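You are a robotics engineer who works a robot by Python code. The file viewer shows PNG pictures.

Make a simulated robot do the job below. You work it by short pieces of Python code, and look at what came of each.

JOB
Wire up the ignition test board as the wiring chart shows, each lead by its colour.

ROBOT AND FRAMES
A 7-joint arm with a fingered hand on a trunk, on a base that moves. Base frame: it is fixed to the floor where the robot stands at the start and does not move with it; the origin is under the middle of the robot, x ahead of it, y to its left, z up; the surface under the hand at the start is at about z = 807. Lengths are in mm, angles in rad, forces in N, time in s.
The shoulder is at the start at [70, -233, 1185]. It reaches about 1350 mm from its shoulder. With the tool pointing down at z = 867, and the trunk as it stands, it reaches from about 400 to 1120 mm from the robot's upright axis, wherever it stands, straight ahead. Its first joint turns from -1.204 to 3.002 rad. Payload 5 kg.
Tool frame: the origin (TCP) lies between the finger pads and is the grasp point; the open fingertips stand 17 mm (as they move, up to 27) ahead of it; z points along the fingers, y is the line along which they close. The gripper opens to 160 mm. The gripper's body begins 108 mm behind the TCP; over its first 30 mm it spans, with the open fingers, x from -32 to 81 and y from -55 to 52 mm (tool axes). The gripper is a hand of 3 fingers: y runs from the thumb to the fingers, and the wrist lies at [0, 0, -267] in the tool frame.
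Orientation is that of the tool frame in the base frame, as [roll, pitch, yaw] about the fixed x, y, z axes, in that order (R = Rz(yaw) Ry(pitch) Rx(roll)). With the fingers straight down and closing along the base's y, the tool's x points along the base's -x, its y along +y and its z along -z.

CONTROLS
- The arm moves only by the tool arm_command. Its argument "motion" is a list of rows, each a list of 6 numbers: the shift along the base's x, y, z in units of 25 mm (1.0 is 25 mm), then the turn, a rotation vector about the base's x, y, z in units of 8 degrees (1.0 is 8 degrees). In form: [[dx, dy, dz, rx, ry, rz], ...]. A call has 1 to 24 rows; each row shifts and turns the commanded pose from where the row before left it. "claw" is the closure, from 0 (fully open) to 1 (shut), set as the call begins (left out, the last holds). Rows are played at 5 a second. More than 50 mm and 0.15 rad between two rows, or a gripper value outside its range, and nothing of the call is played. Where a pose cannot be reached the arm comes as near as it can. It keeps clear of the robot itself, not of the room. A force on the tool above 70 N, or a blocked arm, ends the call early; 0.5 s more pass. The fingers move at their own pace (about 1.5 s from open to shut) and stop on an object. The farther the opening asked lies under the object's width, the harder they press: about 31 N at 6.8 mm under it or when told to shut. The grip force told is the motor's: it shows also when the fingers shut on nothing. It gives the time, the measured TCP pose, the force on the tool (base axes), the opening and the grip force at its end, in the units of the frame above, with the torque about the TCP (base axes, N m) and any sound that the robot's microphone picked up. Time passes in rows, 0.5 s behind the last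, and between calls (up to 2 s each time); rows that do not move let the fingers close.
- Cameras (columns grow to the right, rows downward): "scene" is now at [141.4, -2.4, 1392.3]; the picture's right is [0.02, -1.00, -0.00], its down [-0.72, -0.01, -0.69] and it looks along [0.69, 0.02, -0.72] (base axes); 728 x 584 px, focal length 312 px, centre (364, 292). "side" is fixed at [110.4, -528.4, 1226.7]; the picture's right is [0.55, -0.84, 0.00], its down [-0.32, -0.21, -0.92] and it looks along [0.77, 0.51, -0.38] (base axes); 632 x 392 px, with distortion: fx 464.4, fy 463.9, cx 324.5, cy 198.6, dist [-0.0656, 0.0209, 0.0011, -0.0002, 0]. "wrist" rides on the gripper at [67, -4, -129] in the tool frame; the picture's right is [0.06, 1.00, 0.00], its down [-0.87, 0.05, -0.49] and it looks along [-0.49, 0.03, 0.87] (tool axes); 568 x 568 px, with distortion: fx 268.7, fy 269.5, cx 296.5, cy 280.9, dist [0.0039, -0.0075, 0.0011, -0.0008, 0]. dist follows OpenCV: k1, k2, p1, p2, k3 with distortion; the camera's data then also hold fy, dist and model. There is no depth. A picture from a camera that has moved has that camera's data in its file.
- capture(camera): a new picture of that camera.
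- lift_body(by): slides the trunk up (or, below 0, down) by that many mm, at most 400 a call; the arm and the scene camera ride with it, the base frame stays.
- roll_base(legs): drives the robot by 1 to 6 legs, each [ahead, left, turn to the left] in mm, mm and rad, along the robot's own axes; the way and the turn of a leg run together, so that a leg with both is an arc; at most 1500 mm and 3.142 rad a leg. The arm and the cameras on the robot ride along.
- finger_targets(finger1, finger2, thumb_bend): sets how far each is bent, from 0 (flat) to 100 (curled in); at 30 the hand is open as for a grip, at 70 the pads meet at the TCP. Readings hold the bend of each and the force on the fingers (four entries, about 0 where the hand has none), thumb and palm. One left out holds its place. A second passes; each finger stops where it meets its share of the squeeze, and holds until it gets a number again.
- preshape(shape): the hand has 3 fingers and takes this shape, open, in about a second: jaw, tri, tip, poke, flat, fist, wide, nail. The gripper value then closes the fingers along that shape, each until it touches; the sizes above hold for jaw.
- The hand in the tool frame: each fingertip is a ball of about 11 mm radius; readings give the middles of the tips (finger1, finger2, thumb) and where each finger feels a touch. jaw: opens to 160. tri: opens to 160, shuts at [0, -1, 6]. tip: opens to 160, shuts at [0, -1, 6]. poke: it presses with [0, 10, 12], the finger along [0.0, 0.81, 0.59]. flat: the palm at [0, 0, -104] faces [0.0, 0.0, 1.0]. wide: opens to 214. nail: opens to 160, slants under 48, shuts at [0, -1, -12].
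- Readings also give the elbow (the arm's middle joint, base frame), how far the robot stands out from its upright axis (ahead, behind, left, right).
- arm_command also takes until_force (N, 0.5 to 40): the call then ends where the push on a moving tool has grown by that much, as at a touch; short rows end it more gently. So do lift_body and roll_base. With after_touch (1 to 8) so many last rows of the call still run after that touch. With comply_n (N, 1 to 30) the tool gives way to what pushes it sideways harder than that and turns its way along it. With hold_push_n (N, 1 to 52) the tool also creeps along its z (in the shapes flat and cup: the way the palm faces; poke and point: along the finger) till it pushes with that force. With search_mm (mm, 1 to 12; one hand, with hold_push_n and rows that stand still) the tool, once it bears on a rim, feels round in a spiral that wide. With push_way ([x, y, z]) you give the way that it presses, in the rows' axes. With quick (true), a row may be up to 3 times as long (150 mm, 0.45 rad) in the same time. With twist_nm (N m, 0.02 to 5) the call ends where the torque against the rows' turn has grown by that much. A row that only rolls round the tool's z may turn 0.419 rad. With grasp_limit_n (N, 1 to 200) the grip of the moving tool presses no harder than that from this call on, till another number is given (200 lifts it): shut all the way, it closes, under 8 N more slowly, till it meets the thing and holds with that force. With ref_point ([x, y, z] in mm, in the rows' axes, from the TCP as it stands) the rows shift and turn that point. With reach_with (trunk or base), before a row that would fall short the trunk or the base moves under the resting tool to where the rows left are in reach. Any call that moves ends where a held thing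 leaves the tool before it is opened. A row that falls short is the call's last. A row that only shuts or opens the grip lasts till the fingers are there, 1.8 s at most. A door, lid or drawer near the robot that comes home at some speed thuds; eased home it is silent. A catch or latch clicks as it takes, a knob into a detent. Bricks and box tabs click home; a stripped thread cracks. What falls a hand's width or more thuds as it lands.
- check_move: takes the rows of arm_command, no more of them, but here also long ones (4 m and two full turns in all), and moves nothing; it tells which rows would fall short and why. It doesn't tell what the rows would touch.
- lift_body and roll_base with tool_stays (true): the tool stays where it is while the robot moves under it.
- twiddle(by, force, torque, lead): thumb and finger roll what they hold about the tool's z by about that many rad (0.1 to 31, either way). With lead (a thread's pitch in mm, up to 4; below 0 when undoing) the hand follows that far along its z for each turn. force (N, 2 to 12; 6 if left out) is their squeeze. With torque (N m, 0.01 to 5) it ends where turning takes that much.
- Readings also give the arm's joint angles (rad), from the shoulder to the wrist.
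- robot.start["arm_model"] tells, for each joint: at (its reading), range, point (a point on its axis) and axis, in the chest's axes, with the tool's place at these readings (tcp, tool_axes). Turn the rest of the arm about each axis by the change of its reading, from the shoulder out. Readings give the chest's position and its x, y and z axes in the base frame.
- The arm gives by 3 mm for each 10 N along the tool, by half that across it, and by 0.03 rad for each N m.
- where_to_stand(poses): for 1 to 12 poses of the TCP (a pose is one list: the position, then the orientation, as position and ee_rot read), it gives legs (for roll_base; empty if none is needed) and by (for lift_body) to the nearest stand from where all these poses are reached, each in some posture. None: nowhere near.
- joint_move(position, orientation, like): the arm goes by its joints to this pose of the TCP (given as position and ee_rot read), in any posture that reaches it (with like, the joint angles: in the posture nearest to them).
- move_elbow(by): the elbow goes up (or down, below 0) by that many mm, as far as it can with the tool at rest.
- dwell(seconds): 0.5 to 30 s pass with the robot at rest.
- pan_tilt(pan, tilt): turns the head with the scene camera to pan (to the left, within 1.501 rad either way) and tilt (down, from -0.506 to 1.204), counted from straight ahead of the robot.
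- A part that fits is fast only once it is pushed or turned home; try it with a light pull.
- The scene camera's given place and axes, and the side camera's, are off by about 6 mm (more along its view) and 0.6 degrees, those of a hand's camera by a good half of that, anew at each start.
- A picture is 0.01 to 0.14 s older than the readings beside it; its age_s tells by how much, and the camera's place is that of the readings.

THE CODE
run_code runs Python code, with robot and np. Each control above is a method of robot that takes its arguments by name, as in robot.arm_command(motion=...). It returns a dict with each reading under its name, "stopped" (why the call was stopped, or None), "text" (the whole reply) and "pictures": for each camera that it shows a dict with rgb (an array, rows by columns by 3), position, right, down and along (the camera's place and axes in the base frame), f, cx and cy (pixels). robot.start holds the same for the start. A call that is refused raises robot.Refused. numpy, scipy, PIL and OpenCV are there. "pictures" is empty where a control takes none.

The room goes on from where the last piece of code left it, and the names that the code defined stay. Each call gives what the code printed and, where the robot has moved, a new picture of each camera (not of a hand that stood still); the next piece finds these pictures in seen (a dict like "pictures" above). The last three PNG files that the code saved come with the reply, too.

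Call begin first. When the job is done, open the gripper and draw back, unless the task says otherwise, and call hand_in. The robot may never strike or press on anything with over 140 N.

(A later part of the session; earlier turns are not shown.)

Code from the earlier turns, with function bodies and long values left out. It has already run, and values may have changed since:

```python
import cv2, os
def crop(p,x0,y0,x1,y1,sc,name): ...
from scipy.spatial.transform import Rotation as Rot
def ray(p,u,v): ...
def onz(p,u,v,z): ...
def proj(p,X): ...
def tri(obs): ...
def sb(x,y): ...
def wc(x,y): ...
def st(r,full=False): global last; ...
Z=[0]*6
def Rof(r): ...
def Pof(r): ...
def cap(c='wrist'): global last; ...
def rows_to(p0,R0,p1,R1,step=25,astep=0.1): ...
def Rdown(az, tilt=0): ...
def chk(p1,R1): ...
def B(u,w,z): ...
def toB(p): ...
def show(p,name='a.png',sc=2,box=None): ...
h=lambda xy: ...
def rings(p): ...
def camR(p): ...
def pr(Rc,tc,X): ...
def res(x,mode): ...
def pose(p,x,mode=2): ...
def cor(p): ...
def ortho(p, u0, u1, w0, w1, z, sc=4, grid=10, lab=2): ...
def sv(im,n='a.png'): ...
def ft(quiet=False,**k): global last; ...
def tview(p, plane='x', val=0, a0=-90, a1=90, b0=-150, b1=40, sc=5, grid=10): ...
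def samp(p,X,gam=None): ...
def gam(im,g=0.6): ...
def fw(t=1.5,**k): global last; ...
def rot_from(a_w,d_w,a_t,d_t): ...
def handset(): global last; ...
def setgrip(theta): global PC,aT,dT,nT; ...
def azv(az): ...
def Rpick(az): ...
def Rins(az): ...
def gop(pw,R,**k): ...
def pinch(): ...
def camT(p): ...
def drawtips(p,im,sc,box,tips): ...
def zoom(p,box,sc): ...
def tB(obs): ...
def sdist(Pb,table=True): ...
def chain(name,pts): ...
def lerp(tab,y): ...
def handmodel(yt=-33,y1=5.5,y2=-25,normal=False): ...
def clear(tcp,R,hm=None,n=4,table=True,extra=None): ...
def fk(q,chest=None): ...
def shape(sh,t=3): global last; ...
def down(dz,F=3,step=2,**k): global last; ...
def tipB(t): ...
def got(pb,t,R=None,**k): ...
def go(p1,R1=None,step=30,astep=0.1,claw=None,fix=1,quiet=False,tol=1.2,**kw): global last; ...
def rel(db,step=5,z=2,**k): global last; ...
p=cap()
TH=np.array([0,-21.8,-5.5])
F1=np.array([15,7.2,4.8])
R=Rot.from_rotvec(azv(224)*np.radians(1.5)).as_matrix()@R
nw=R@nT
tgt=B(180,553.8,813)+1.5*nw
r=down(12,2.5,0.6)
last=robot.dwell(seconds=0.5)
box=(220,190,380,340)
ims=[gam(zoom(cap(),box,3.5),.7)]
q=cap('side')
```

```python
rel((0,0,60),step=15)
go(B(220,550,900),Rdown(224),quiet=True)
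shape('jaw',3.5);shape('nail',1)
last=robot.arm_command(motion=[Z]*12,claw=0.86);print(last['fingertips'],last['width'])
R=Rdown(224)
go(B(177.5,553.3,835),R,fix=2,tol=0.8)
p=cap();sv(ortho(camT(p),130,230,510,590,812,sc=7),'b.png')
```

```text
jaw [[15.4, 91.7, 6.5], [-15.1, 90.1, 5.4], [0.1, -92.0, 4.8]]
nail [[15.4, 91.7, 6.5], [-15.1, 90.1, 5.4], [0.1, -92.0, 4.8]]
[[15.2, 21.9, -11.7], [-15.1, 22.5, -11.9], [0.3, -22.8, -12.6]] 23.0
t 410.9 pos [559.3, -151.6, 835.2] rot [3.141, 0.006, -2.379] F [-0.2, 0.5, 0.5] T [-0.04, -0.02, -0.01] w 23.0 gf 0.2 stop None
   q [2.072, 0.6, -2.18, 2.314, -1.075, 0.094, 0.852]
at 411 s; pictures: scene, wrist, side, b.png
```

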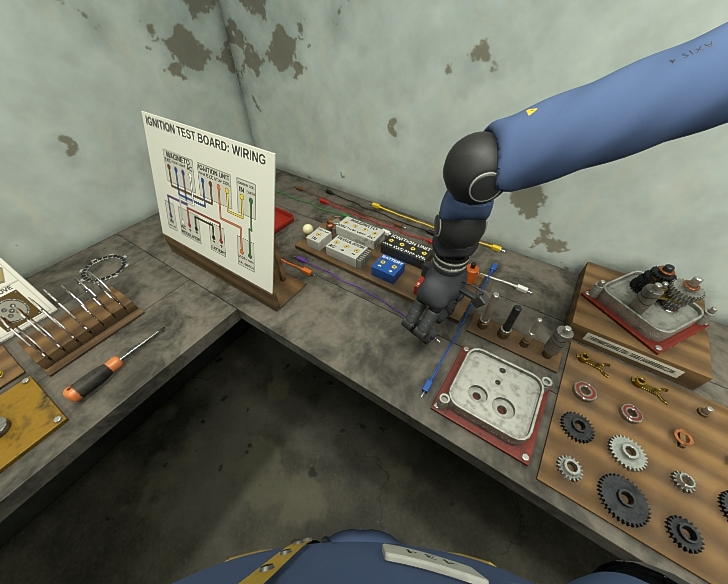

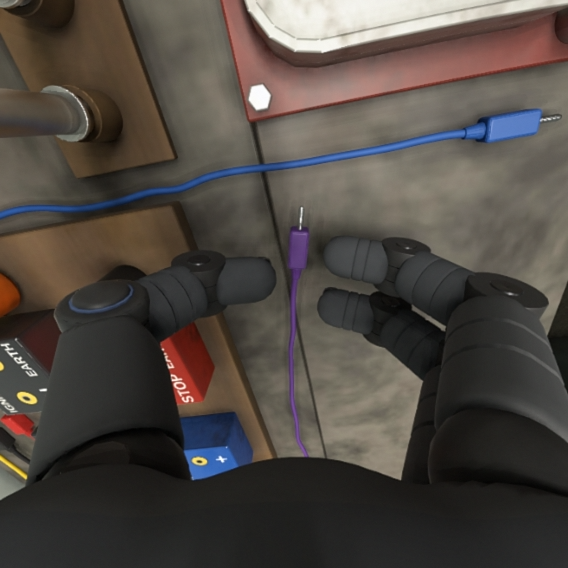

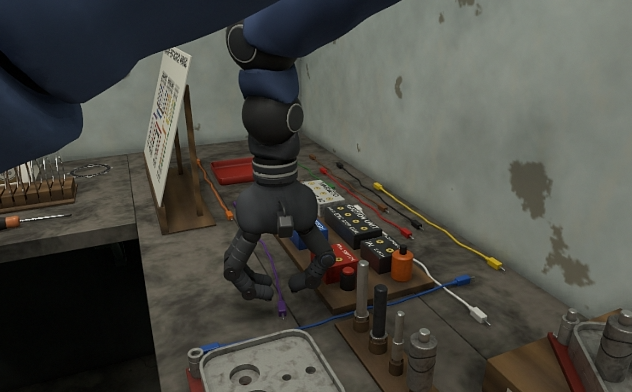

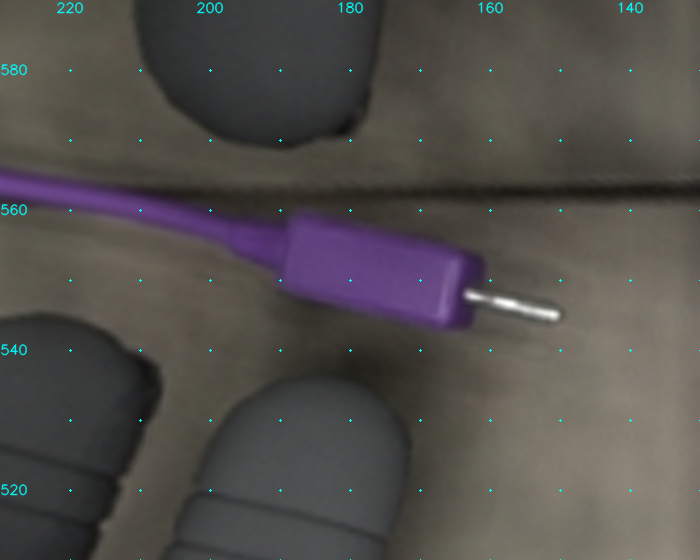

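```python
go(B(177.3,551.8,815),R,fix=2,tol=0.8,quiet=True)
r=down(18,3,1);print(r['finger forces'],r['fingertips'])
box=(220,190,380,340);ims=[gam(zoom(cap(),box,3.5),.7)]
last=robot.arm_command(motion=[Z]*8,claw=1.0,grasp_limit_n=5,hold_push_n=3);st(last);print(last['finger forces'],last['fingertips']);ims.append(gam(zoom(cap(),box,3.5),.7))
rel((0,0,32),step=8);st(last);print(last['finger forces'],last['fingertips']);ims.append(gam(zoom(cap(),box,3.5),.7))
sv(np.hstack(ims),'a.png')
q=cap('side');sv(gam(zoom(q,(230,230,340,330),8),.7),'b.png')
```

```text
t 418.0 pos [558.7, -152.6, 797.5] rot [-3.138, 0.0, -2.379] F [0.4, 0.1, 0.5] T [-0.01, -0.04, -0.03] w 23.1 gf 0.1 stop stopped in row 18: the force on the tool changed by as much as was asked; the commanded pose now lies on the row's line, as far along as the tool got
[0.2, 0.3, 0.1, 0.0, 0.5, 0.0] [[15.2, 21.9, -11.7], [-15.1, 22.5, -11.9], [0.3, -22.8, -12.6]]
t 420.5 pos [560.4, -152.5, 797.9] rot [-3.14, 0.0, -2.379] F [-1.0, 1.2, 2.4] T [0.03, 0.05, 0.01] w 10.2 gf 4.7 stop None
[2.9, 1.8, 0.0, 0.1, 3.2, 0.1] [[14.6, 13.6, -12.5], [-15.0, 15.1, -11.8], [-0.1, -16.4, -14.0]]
t 421.8 pos [560.6, -153.3, 829.5] rot [-3.14, 0.0, -2.379] F [0.9, -0.6, -0.2] T [0.01, -0.03, -0.02] w 10.1 gf 5.1 stop None
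[1.4, 1.3, 0.0, 0.0, 2.6, 0.0] [[14.6, 13.6, -12.5], [-15.0, 15.1, -11.8], [-0.1, -16.4, -14.0]]
at 422 s; pictures: scene, wrist, side, a.png, b.png
```

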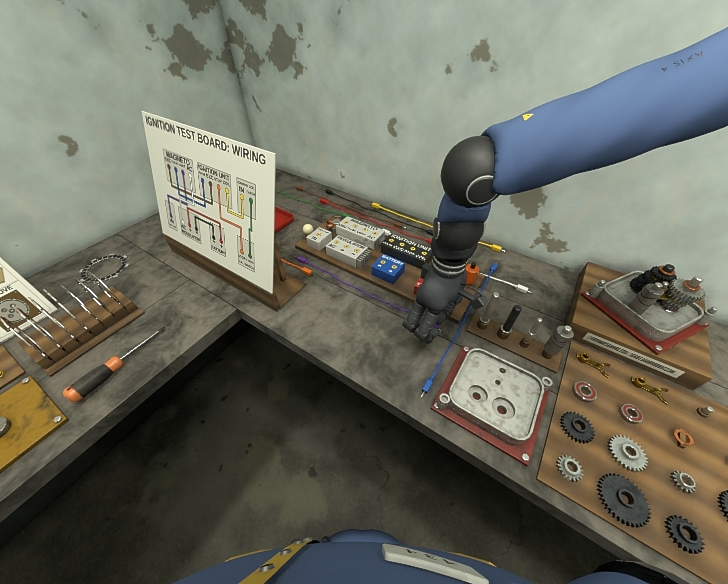

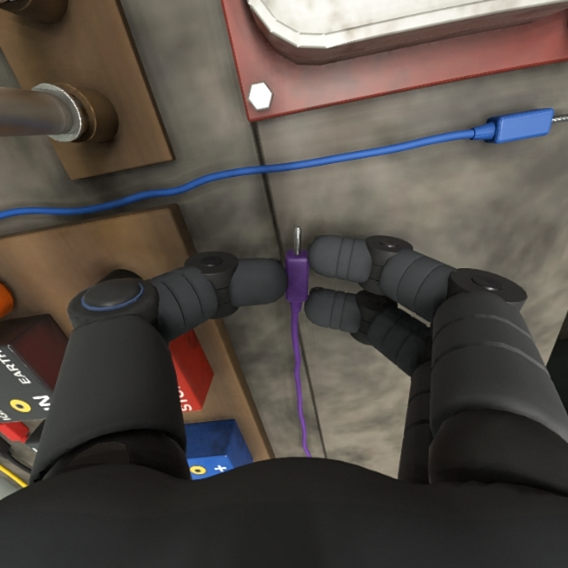

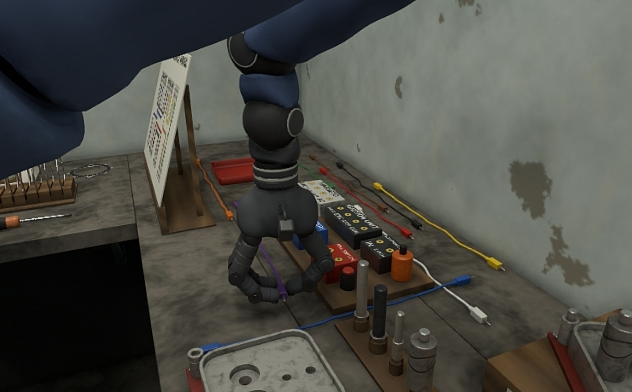

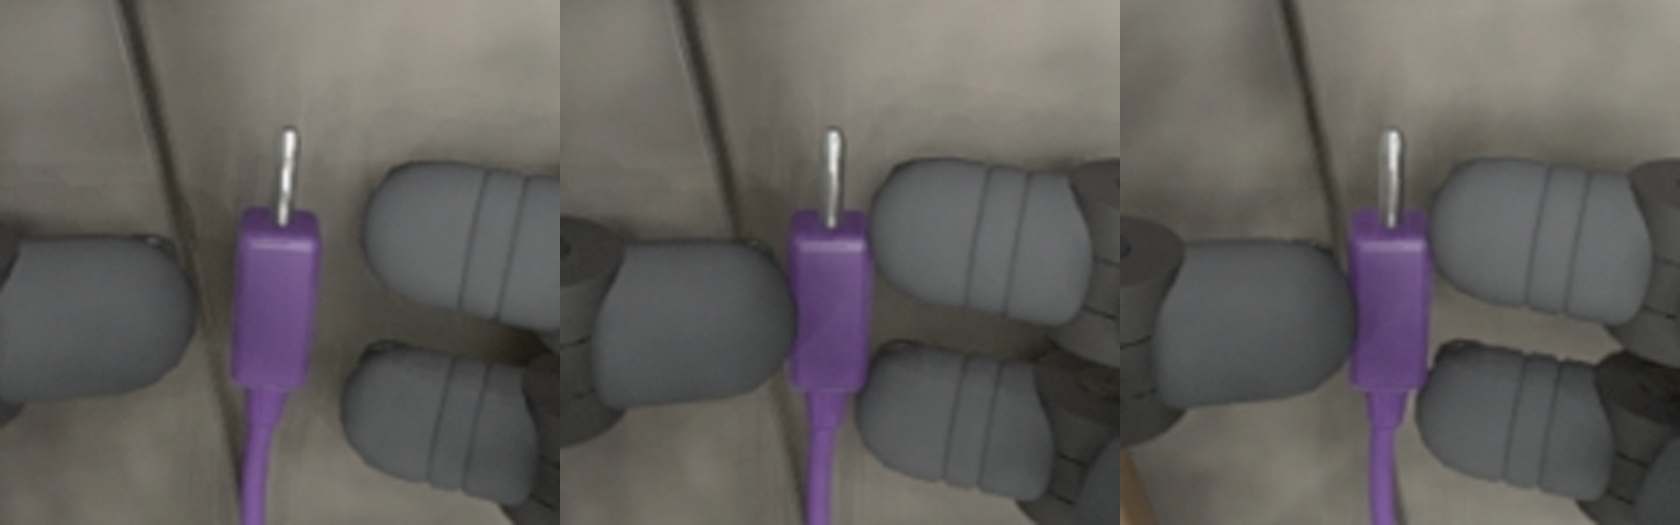

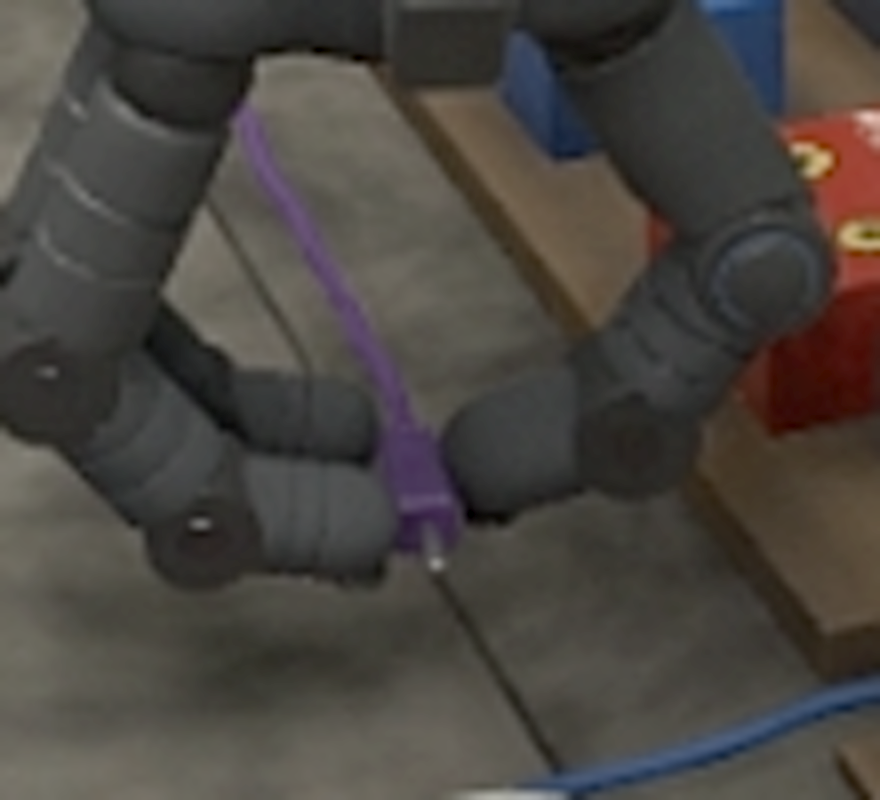

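```python
rel((0,0,0),grasp_limit_n=8)
go(B(260,560,930),Rdown(224),step=15);print(last['finger forces'],last['fingertips'])
q=cap('side');sv(gam(zoom(q,(170,130,370,330),5),.7),'b.png')
q=cap('scene');sv(gam(zoom(q,(270,200,470,360),5),.7),'a.png')
```

```text
t 425.0 pos [610.6, -87.0, 930.1] rot [3.141, -0.002, -2.372] F [0.6, 0.6, 0.9] T [-0.04, 0.04, -0.02] w 7.8 gf 8.1 stop None
   q [2.154, 0.497, -2.058, 2.175, -1.136, 0.311, 0.85]
[3.2, 3.0, 0.0, 0.0, 6.4, 0.0] [[15.4, 12.4, -12.2], [-14.8, 14.4, -12.0], [-0.4, -15.9, -14.0]]
at 425 s; pictures: scene, wrist, side, b.png, a.png
```

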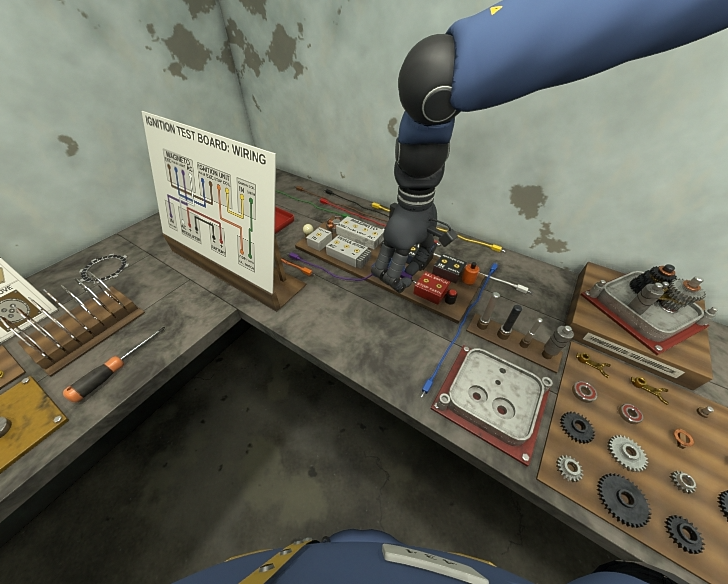

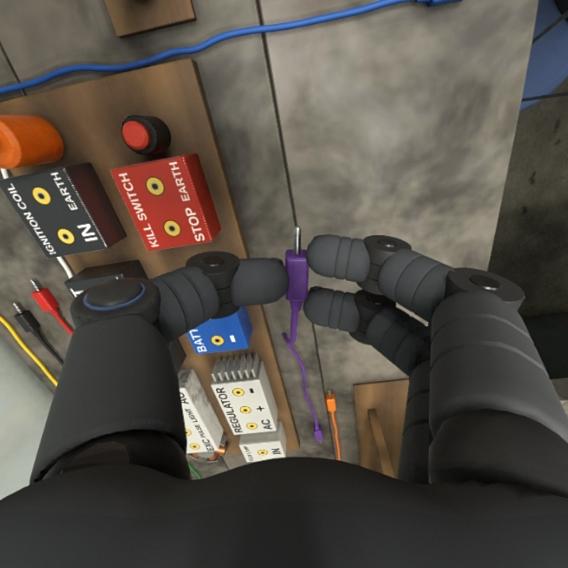

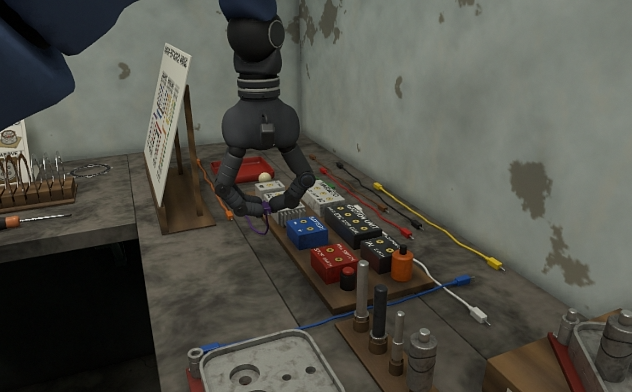

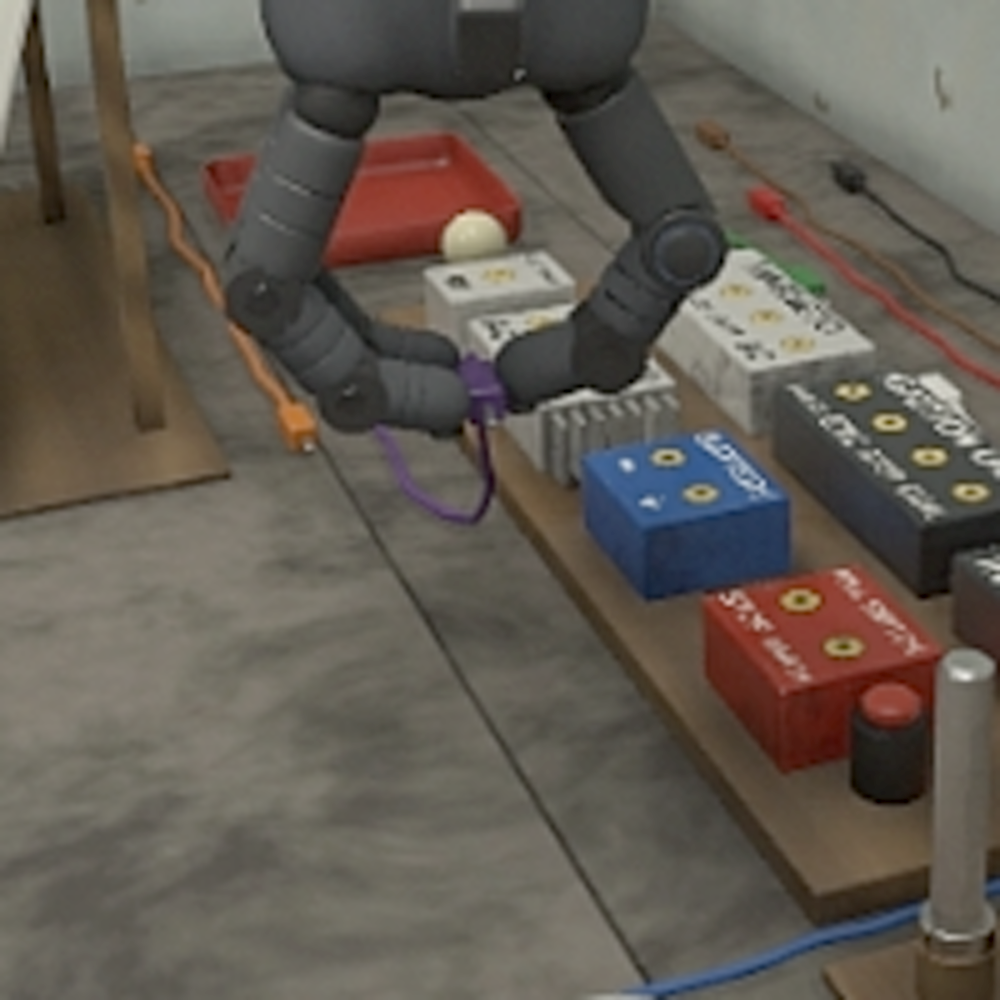

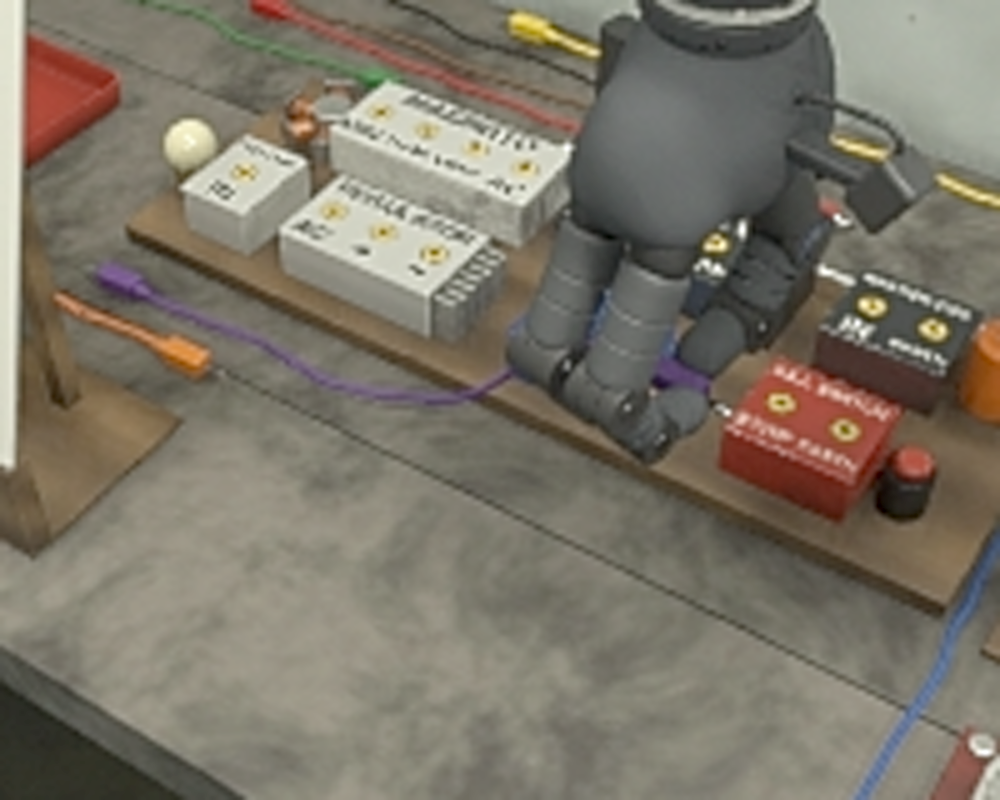

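```python
ZT=799.0
go(B(400,680,1000),Rdown(200),step=15,quiet=True)
go(B(420,720,930),Rdown(177),step=15,quiet=True)
go(B(370,655,885),Rdown(177,10),step=10,quiet=True)
R=Rdown(177,22)
hm=handmodel(-16,14,14,True)
tcp=B(325,574,813)-R@[0,0,-7];print(clear(tcp,R,hm,table=False))
go(tcp+[0,0,14],R,step=10);print(last['finger forces'],last['width'])
q=cap('side');sv(gam(zoom(q,(170,130,370,330),5),.7),'b.png')
q=cap('scene');sv(gam(zoom(q,(270,200,470,360),5),.7),'a.png')
```

```text
[(14.4, 'base', 'th0'), (33.0, 'kill', 'th1'), (37.1, 'batt', 'th0'), (78.6, 'reg', 'f2_0')]
t 439.0 pos [659.9, -41.8, 819.9] rot [-3.142, 0.392, 3.092] F [1.3, -0.5, 0.4] T [0.0, 0.0, 0.0] w 7.8 gf 8.3 stop None
   q [1.97, 0.347, -2.108, 2.224, -1.147, -0.309, 1.855]
[3.6, 3.5, 0.0, 0.1, 7.1, 0.0] 7.8
at 439 s; pictures: scene, wrist, side, b.png, a.png
```

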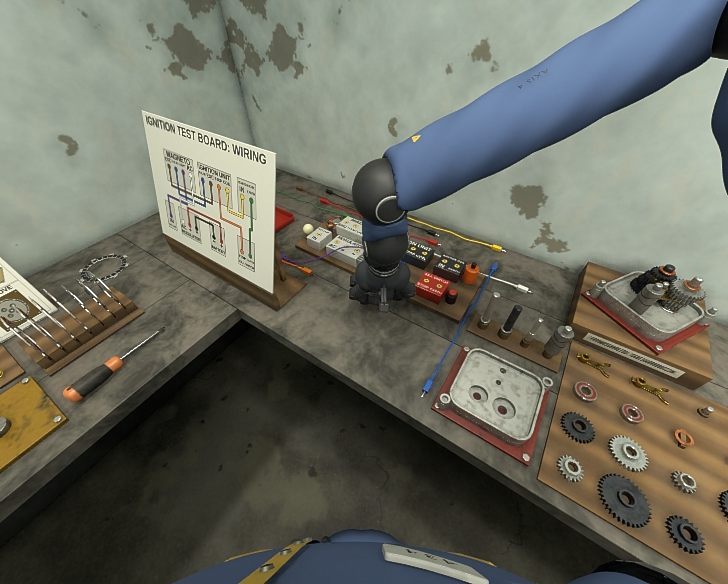

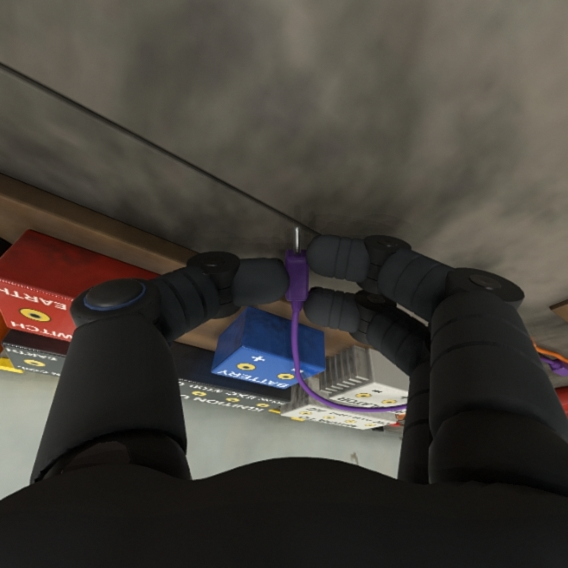

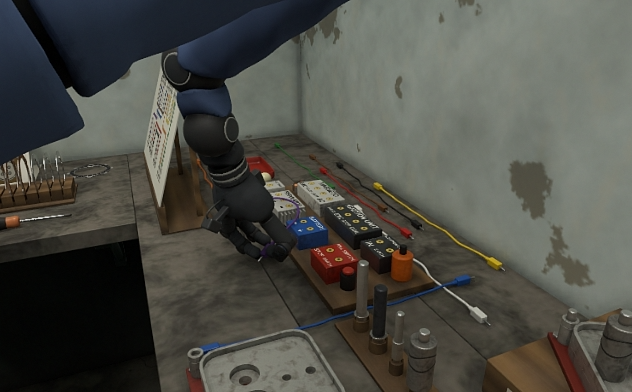

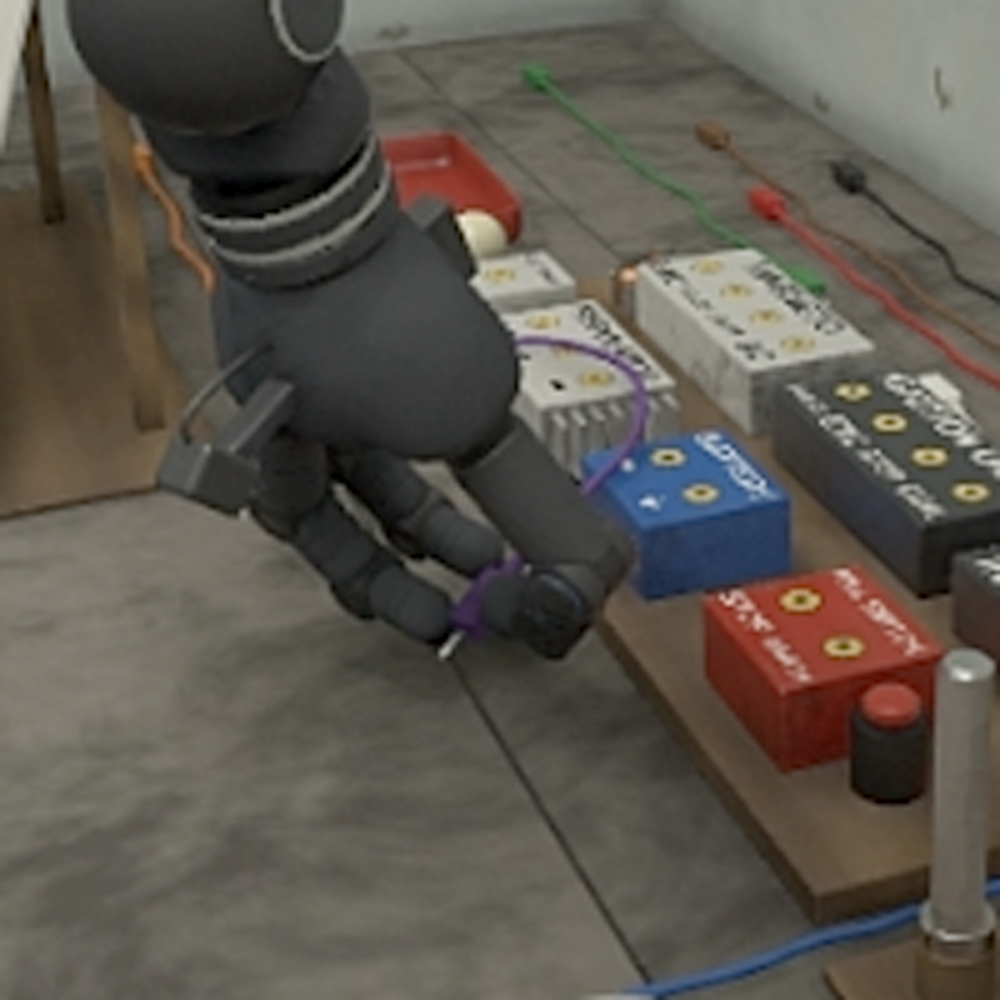

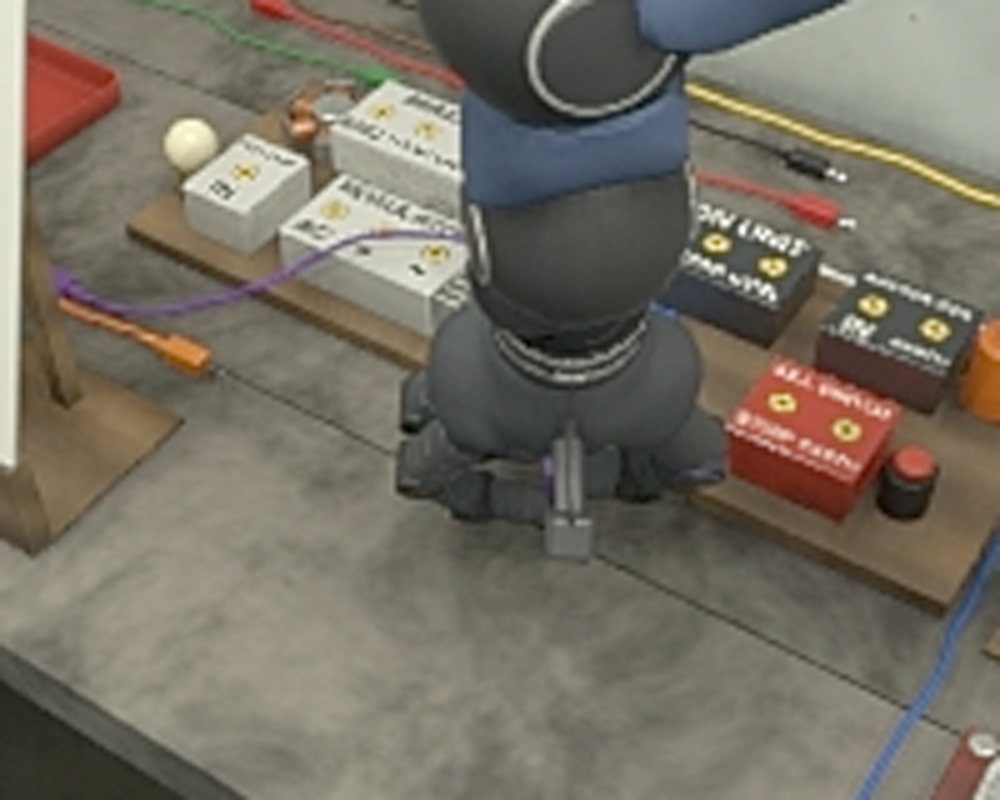

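```python
r=down(20,2.5,1);print(r['finger forces'])
last=robot.arm_command(motion=[Z]*6,claw=0.84);print(last['fingertips'])
box=(200,180,400,400);ims=[gam(zoom(cap(),box,3.5),.7)]
rel((0,0,70),step=10);pA=cap();ims.append(gam(zoom(pA,box,3.5),.7))
sv(np.hstack(ims),'a.png')
q=cap('side');sv(gam(zoom(q,(170,130,370,330),5),.7),'b.png')
```

```text
t 442.8 pos [660.9, -41.5, 805.0] rot [-3.142, 0.392, 3.092] F [0.3, -1.4, 1.3] T [0.03, 0.0, 0.02] w 8.2 gf 7.8 stop stopped in row 16: the force on the tool changed by as much as was asked; the commanded pose now lies on the row's line, as far along as the tool got
[5.3, 3.5, 0.0, 0.0, 7.4, 0.0]
[[14.8, 23.8, -10.7], [-14.9, 22.9, -12.1], [0.2, -25.2, -12.8]]
at 447 s; pictures: scene, wrist, side, a.png, b.png
```

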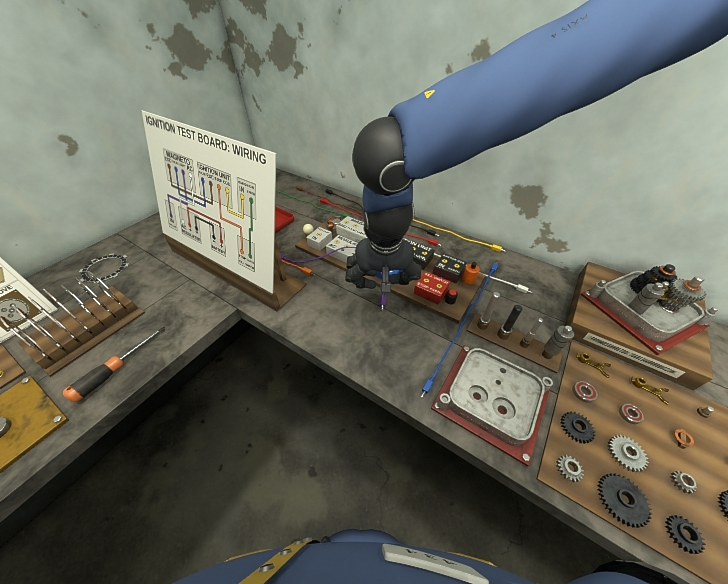

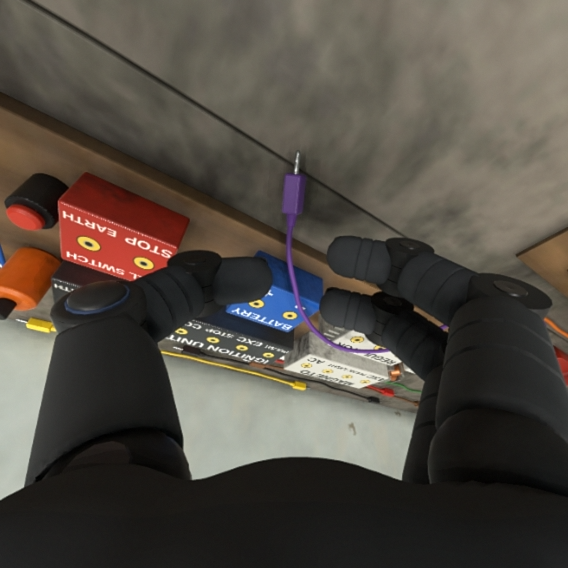

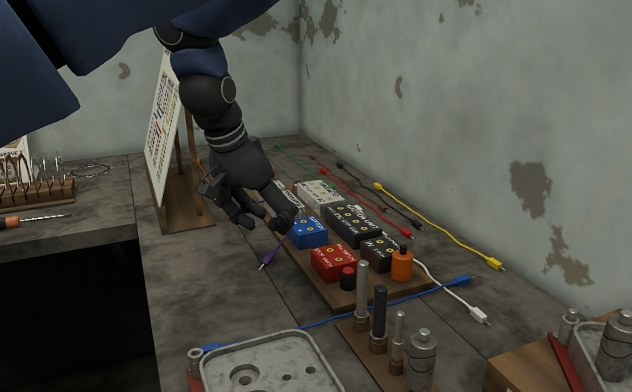

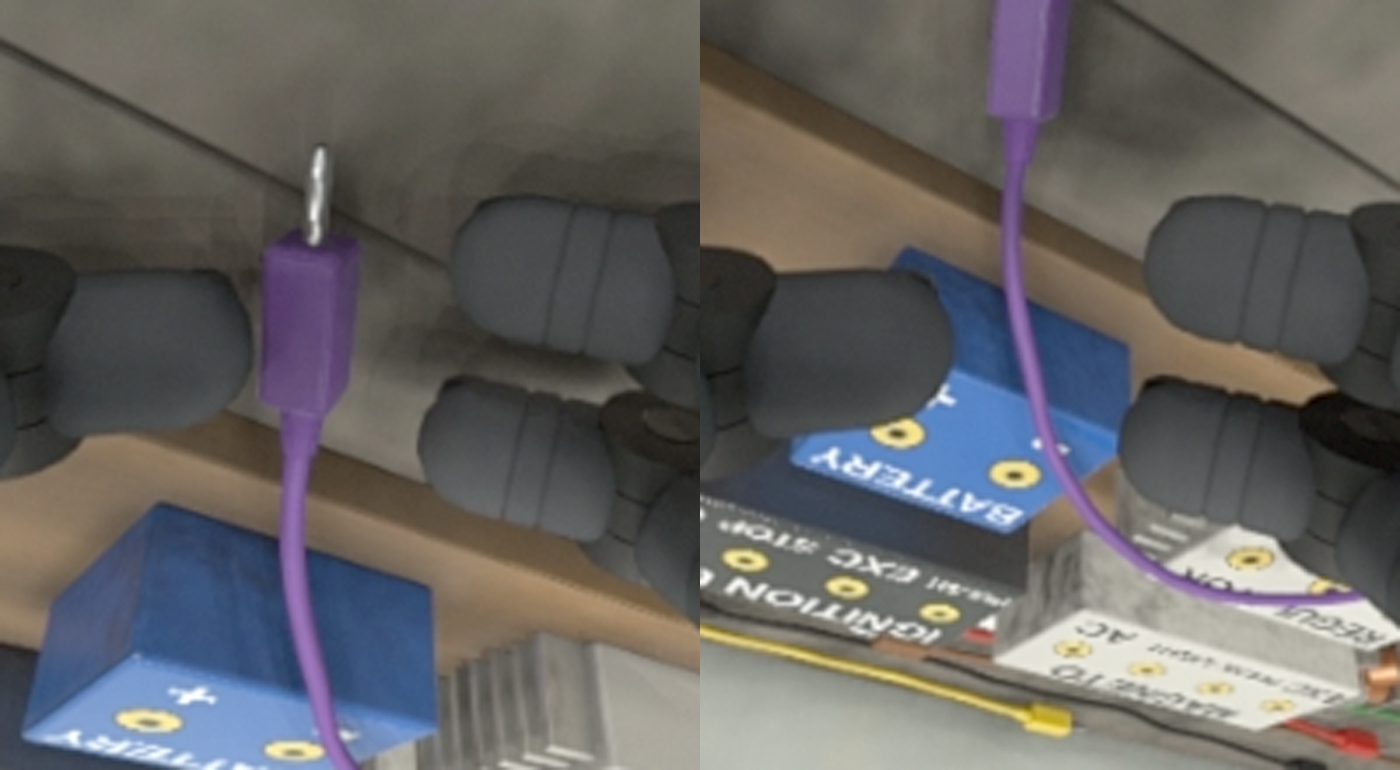

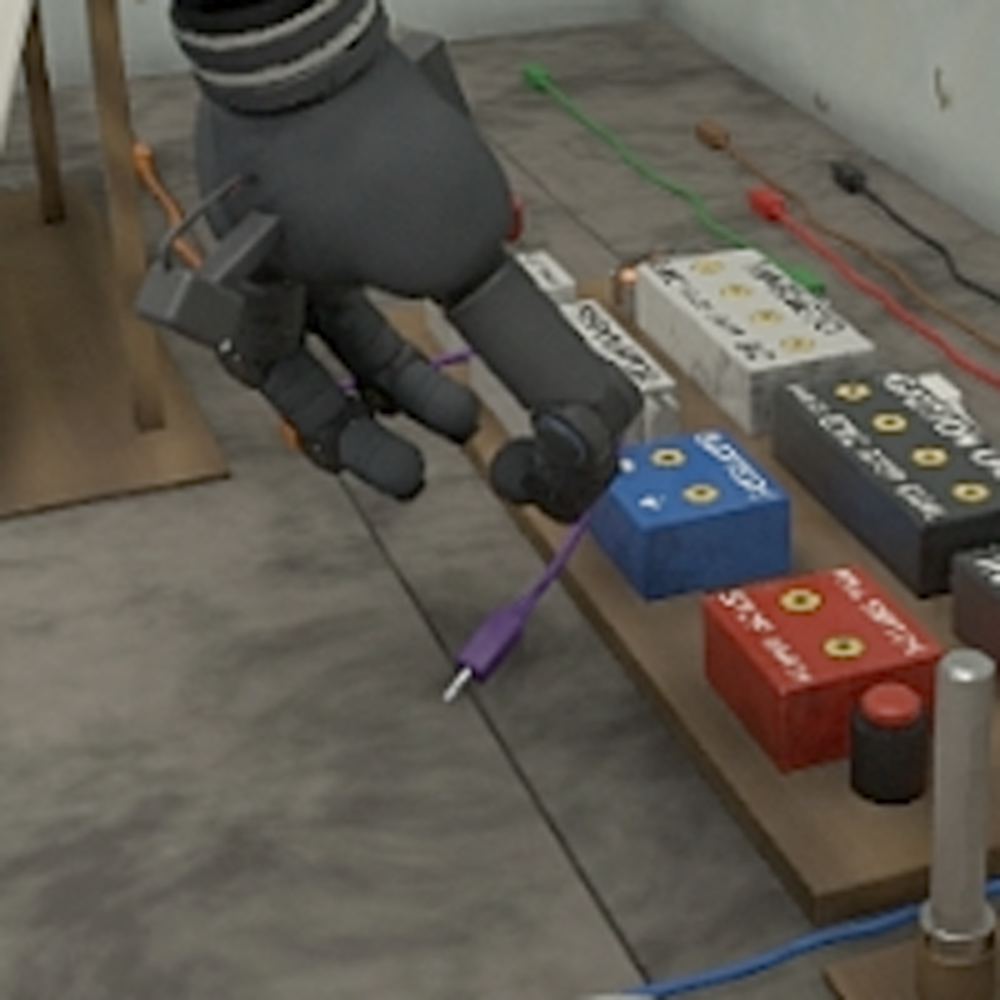

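```python
from scipy.ndimage import map_coordinates
PL,PW,PIN,SL=24.5,10.8,14.0,10.0
def fproj(p,X):
    c=(X-p['position'])@np.stack([p['right'],p['down'],p['along']],1)
    x=c[...,0]/c[...,2];y=c[...,1]/c[...,2]
    k1,k2,p1,p2,_=p.get('dist',np.zeros(5));r2=x*x+y*y;f=1+k1*r2+k2*r2*r2
    return np.stack([(x*f+2*p1*x*y+p2*(r2+2*x*x))*p['f']+p['cx'],(y*f+p1*(r2+2*y*y)+2*p2*x*y)*p.get('fy',p['f'])+p['cy']],-1)
def _edges():
    E=[];hw=PW/2;c=0.35
    for sy in(-1,1):
        for sz in(-1,1):
            for t in np.linspace(-PL/2+2,PL/2-2,9): E.append(((t,sy*(hw-c),sz*(hw-c)),(1,0,0),(0,sy,0),(0,0,sz)))
    for sx in(-1,1):
        for sg in(-1,1):
            for t in (-3.8,-2.6,2.6,3.8):
                E.append(((sx*(PL/2-c),t,sg*(hw-c)),(0,1,0),(sx,0,0),(0,0,sg)))
                E.append(((sx*(PL/2-c),sg*(hw-c),t),(0,0,1),(sx,0,0),(0,sg,0)))
    return np.array(E,float)
EDG=_edges()
def plugpts(p,C,Rm):
    # C (N,3), Rm (N,3,3): sample points, tangents, weights
    Q=np.einsum('nij,ekj->neki',Rm,EDG);X=Q[:,:,0]+C[:,None];v=p['position']-X;v/=np.linalg.norm(v,axis=-1,keepdims=True)
    a=(Q[:,:,2]*v).sum(-1)>0;b=(Q[:,:,3]*v).sum(-1)>0
    w=np.where(a^b,1.0,np.where(a&b,0.5,0));T=Q[:,:,1]
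    ax=Rm[:,:,0];vv=p['position']-C;sd=np.cross(ax,vv);sd/=np.linalg.norm(sd,axis=-1,keepdims=True)
    Xs=[X];Ts=[T];ws=[w]
    for t,r,ww in [(PL/2+t,1.6,.7) for t in(4,6,8,10,12)]+[(-PL/2-t,3.4-.11*t,.8) for t in(3.5,5,7,9)]:
        for sg in(-1,1): Xs.append((C+ax*t+sd*r*sg)[:,None]);Ts.append(ax[:,None]);ws.append(np.full((len(C),1),ww))
    Xs.append((C+ax*(PL/2+PIN))[:,None]);Ts.append(sd[:,None]);ws.append(np.full((len(C),1),2.))
    return np.concatenate(Xs,1),np.concatenate(Ts,1),np.concatenate(ws,1)
def prep(p):
    if 'G' not in p:
        im=(p['rgb']/255.)**0.7*255;im=cv2.GaussianBlur(cv2.resize(im.astype(np.float32),None,fx=3,fy=3,interpolation=cv2.INTER_CUBIC),(0,0),1.2)
        gx=cv2.Sobel(im,cv2.CV_32F,1,0)/8*3;gy=cv2.Sobel(im,cv2.CV_32F,0,1)/8*3
        p['G']=[(gx*gx).sum(-1),(gx*gy).sum(-1),(gy*gy).sum(-1)]
    return p['G']
def occl(p,X):
    if 'occ' not in p: return np.ones(X.shape[:-1])
    o=np.ones(X.shape[:-1]);d=X-p['position'];L=np.linalg.norm(d,axis=-1);d=d/L[...,None]
    for c in p['occ']:
        e=c[:3]-p['position'];t=d@e;o*=~((e@e-t*t<(c[3]+0.6)**2)&(t<L+6))
    return o
def pscore(ps,C,Rm):
    S_=0
    for p in ps:
        X,T,w=plugpts(p,C,Rm);w=w*occl(p,X);uv=fproj(p,X);t=fproj(p,X+T*.1)-uv;t/=np.linalg.norm(t,axis=-1,keepdims=True)+1e-9
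        co=[(uv[...,1]+.5)*3-.5,(uv[...,0]+.5)*3-.5];a,b,c=[map_coordinates(g,co,order=1) for g in prep(p)]
        gn=np.sqrt(np.maximum(a*t[...,1]**2-2*b*t[...,0]*t[...,1]+c*t[...,0]**2,0));gt=np.sqrt(np.maximum(a*t[...,0]**2+2*b*t[...,0]*t[...,1]+c*t[...,1]**2,0))
        S_=S_+(w*np.sqrt(np.maximum(gn-gt,0))).sum(1)/(0.5*w.sum(1)+25)
    return S_/len(ps)
def Rplug(az,pitch,roll=0): return Rot.from_euler('ZYX',[az,pitch,roll],degrees=True).as_matrix()
def fitplug(ps,C0,R0,sp=(3,3,3),sr=(25,8,8),prior=None,tries=4,seed=0):
    rng=np.random.default_rng(seed);out=[]
    sg=np.r_[sp,np.radians(sr)]
    for k in range(tries):
        mu=np.zeros(6);cov=np.diag(sg**2+1e-10);best=(-1e9,None)
        for it in range(22):
            x=rng.multivariate_normal(mu,cov,900 if it<3 else 250)
            if best[1] is not None:x[0]=best[1]
            C=C0+x[:,:3];Rm=R0@Rot.from_rotvec(x[:,3:]).as_matrix()
            sc=pscore(ps,C,Rm)-0.01*((x/(sg+1e-6))**2).sum(1)
            if prior: sc=sc-prior(C,Rm)
            i=np.argsort(-sc)[:25];best=(sc[i[0]],x[i[0]].copy())
            mu=x[i].mean(0)*.5+.5*best[1];cov=0.7*np.cov(x[i].T)+0.3*cov*0.8
        out.append(best)
    out.sort(key=lambda o:-o[0]);x=out[0][1]
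    return C0+x[:3],R0@Rot.from_rotvec(x[3:]).as_matrix(),[round(float(o[0]),2) for o in out]
def over(p,C,Rm,half=45,sc=6,marks=()):
    c=fproj(p,C).astype(int);H,W_=p['rgb'].shape[:2];x0=int(np.clip(c[0]-half,0,W_-2*half));y0=int(np.clip(c[1]-half,0,H-2*half))
    im=gam(zoom(p,(x0,y0,x0+2*half,y0+2*half),sc),.7)
    X,T,w=plugpts(p,C[None],Rm[None]);w=w*occl(p,X)
    for (u,v),ww in zip(fproj(p,X[0]),w[0]):
        if ww>0: cv2.circle(im,(int((u+.5-x0)*sc),int((v+.5-y0)*sc)),1,(0,255,255),-1)
    for m in marks:
        u,v=fproj(p,np.array(m));cv2.drawMarker(im,(int((u+.5-x0)*sc),int((v+.5-y0)*sc)),(255,0,0),0,9)
    for g in range((x0//10+1)*10,x0+2*half,20): cv2.putText(im,str(g),(int((g+.5-x0)*sc)-12,12),0,.4,(255,255,0),1,cv2.LINE_AA);cv2.line(im,(int((g+.5-x0)*sc),14),(int((g+.5-x0)*sc),20),(255,255,0))
    for g in range((y0//10+1)*10,y0+2*half,20): cv2.putText(im,str(g),(8,int((g+.5-y0)*sc)+4),0,.4,(255,255,0),1,cv2.LINE_AA);cv2.line(im,(0,int((g+.5-y0)*sc)),(6,int((g+.5-y0)*sc)),(255,255,0))
    return im
def desc(C,Rm):
    e=Rot.from_matrix(Rm).as_euler('ZYX',degrees=True);return 'C %s az %.1f pitch %.1f roll %.1f tip %s'%(toB(C),e[0]%360,e[1],(e[2]+45)%90-45,toB(C+Rm[:,0]*(PL/2+PIN)))
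def wc(rel=False):
    p=cap();q=camT(p) if rel else cor(p)
    t=np.array(last['fingertips']);q['tips']=t
    o=[]
    for k,(r,dy) in enumerate(((9.7,1),(9.7,1),(11,-1))):
        if k==1 and t[1][2]<-35: continue
        for f in (0,.3,.6,1): o.append(np.r_[q['tcp']+q['R']@(t[k]+f*np.array([0,dy*21,-12 if t[k][2]>-9 else -3])),r])
    q['occ']=np.array(o);return q
def pinchhand():
    shape('jaw',3);fw(3.5,finger2=100);fw(2.5,finger1=66,thumb_bend=52)
rel((0,0,40),step=15);go(B(325,574,930),Rdown(177),quiet=True)
pinchhand()
TH=np.array([0,-21.5,-2.8]);F1=np.array([15,5.8,3.6]);setgrip(45)
def Rgrip(Rp): return rot_from(Rp[:,0],-Rp[:,2],aT,dT)
C0=B(325,574,813);R0=Rplug(177,25,0)
Rg=Rgrip(R0)
v1=camT(pA)
gop(C0-(Rg@np.array([0,0,1.]))*45+[0,0,10],Rg);v2=wc()
v1=cor(pA)
C,Rp,scs=fitplug([v1,v2],C0,R0,sp=(4,4,4));print(desc(C,Rp),scs)
sv(np.hstack([over(v,C,Rp,sc=7) for v in(v1,v2)]),'a.png')
```

```text
jaw [[14.9, 92.3, 5.9], [-15.0, 90.5, 5.7], [0.2, -92.0, 4.9]]
{'finger2': 100} [[14.9, 92.3, 5.9], [-14.7, 3.8, 3.9], [0.2, -92.0, 4.9]] [30.0, 73.0, 32.0] [0.0, 0.0, 0.0, 0.1, 0.0, 0.0] w 168.5 gf 0.0 F [-0.2, -0.6, 0.4]
{'finger1': 66, 'thumb_bend': 52} [[14.7, 28.8, 12.1], [-15.4, -24.5, -23.0], [-0.1, -52.0, 5.8]] [59.0, 88.0, 51.0] [0.1, 0.0, 0.0, 0.1, 0.1, 0.0] w 67.7 gf 0.0 F [0.9, 0.8, -0.5]
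t 467.0 pos [684.5, -47.4, 863.2] rot [3.138, -0.401, 2.547] F [0.7, 0.1, 0.8] T [0.01, 0.0, -0.01] w 42.6 gf 0.0 stop None
   q [1.857, 0.511, -1.951, 1.789, -1.154, 0.567, 1.904]
C [315.68 576.1  813.33] az 174.6 pitch 26.7 roll -22.6 tip [304.82 555.31 801.53] [4.25, 4.25, 4.25, 4.25]
at 467 s; pictures: scene, wrist, side, a.png
```

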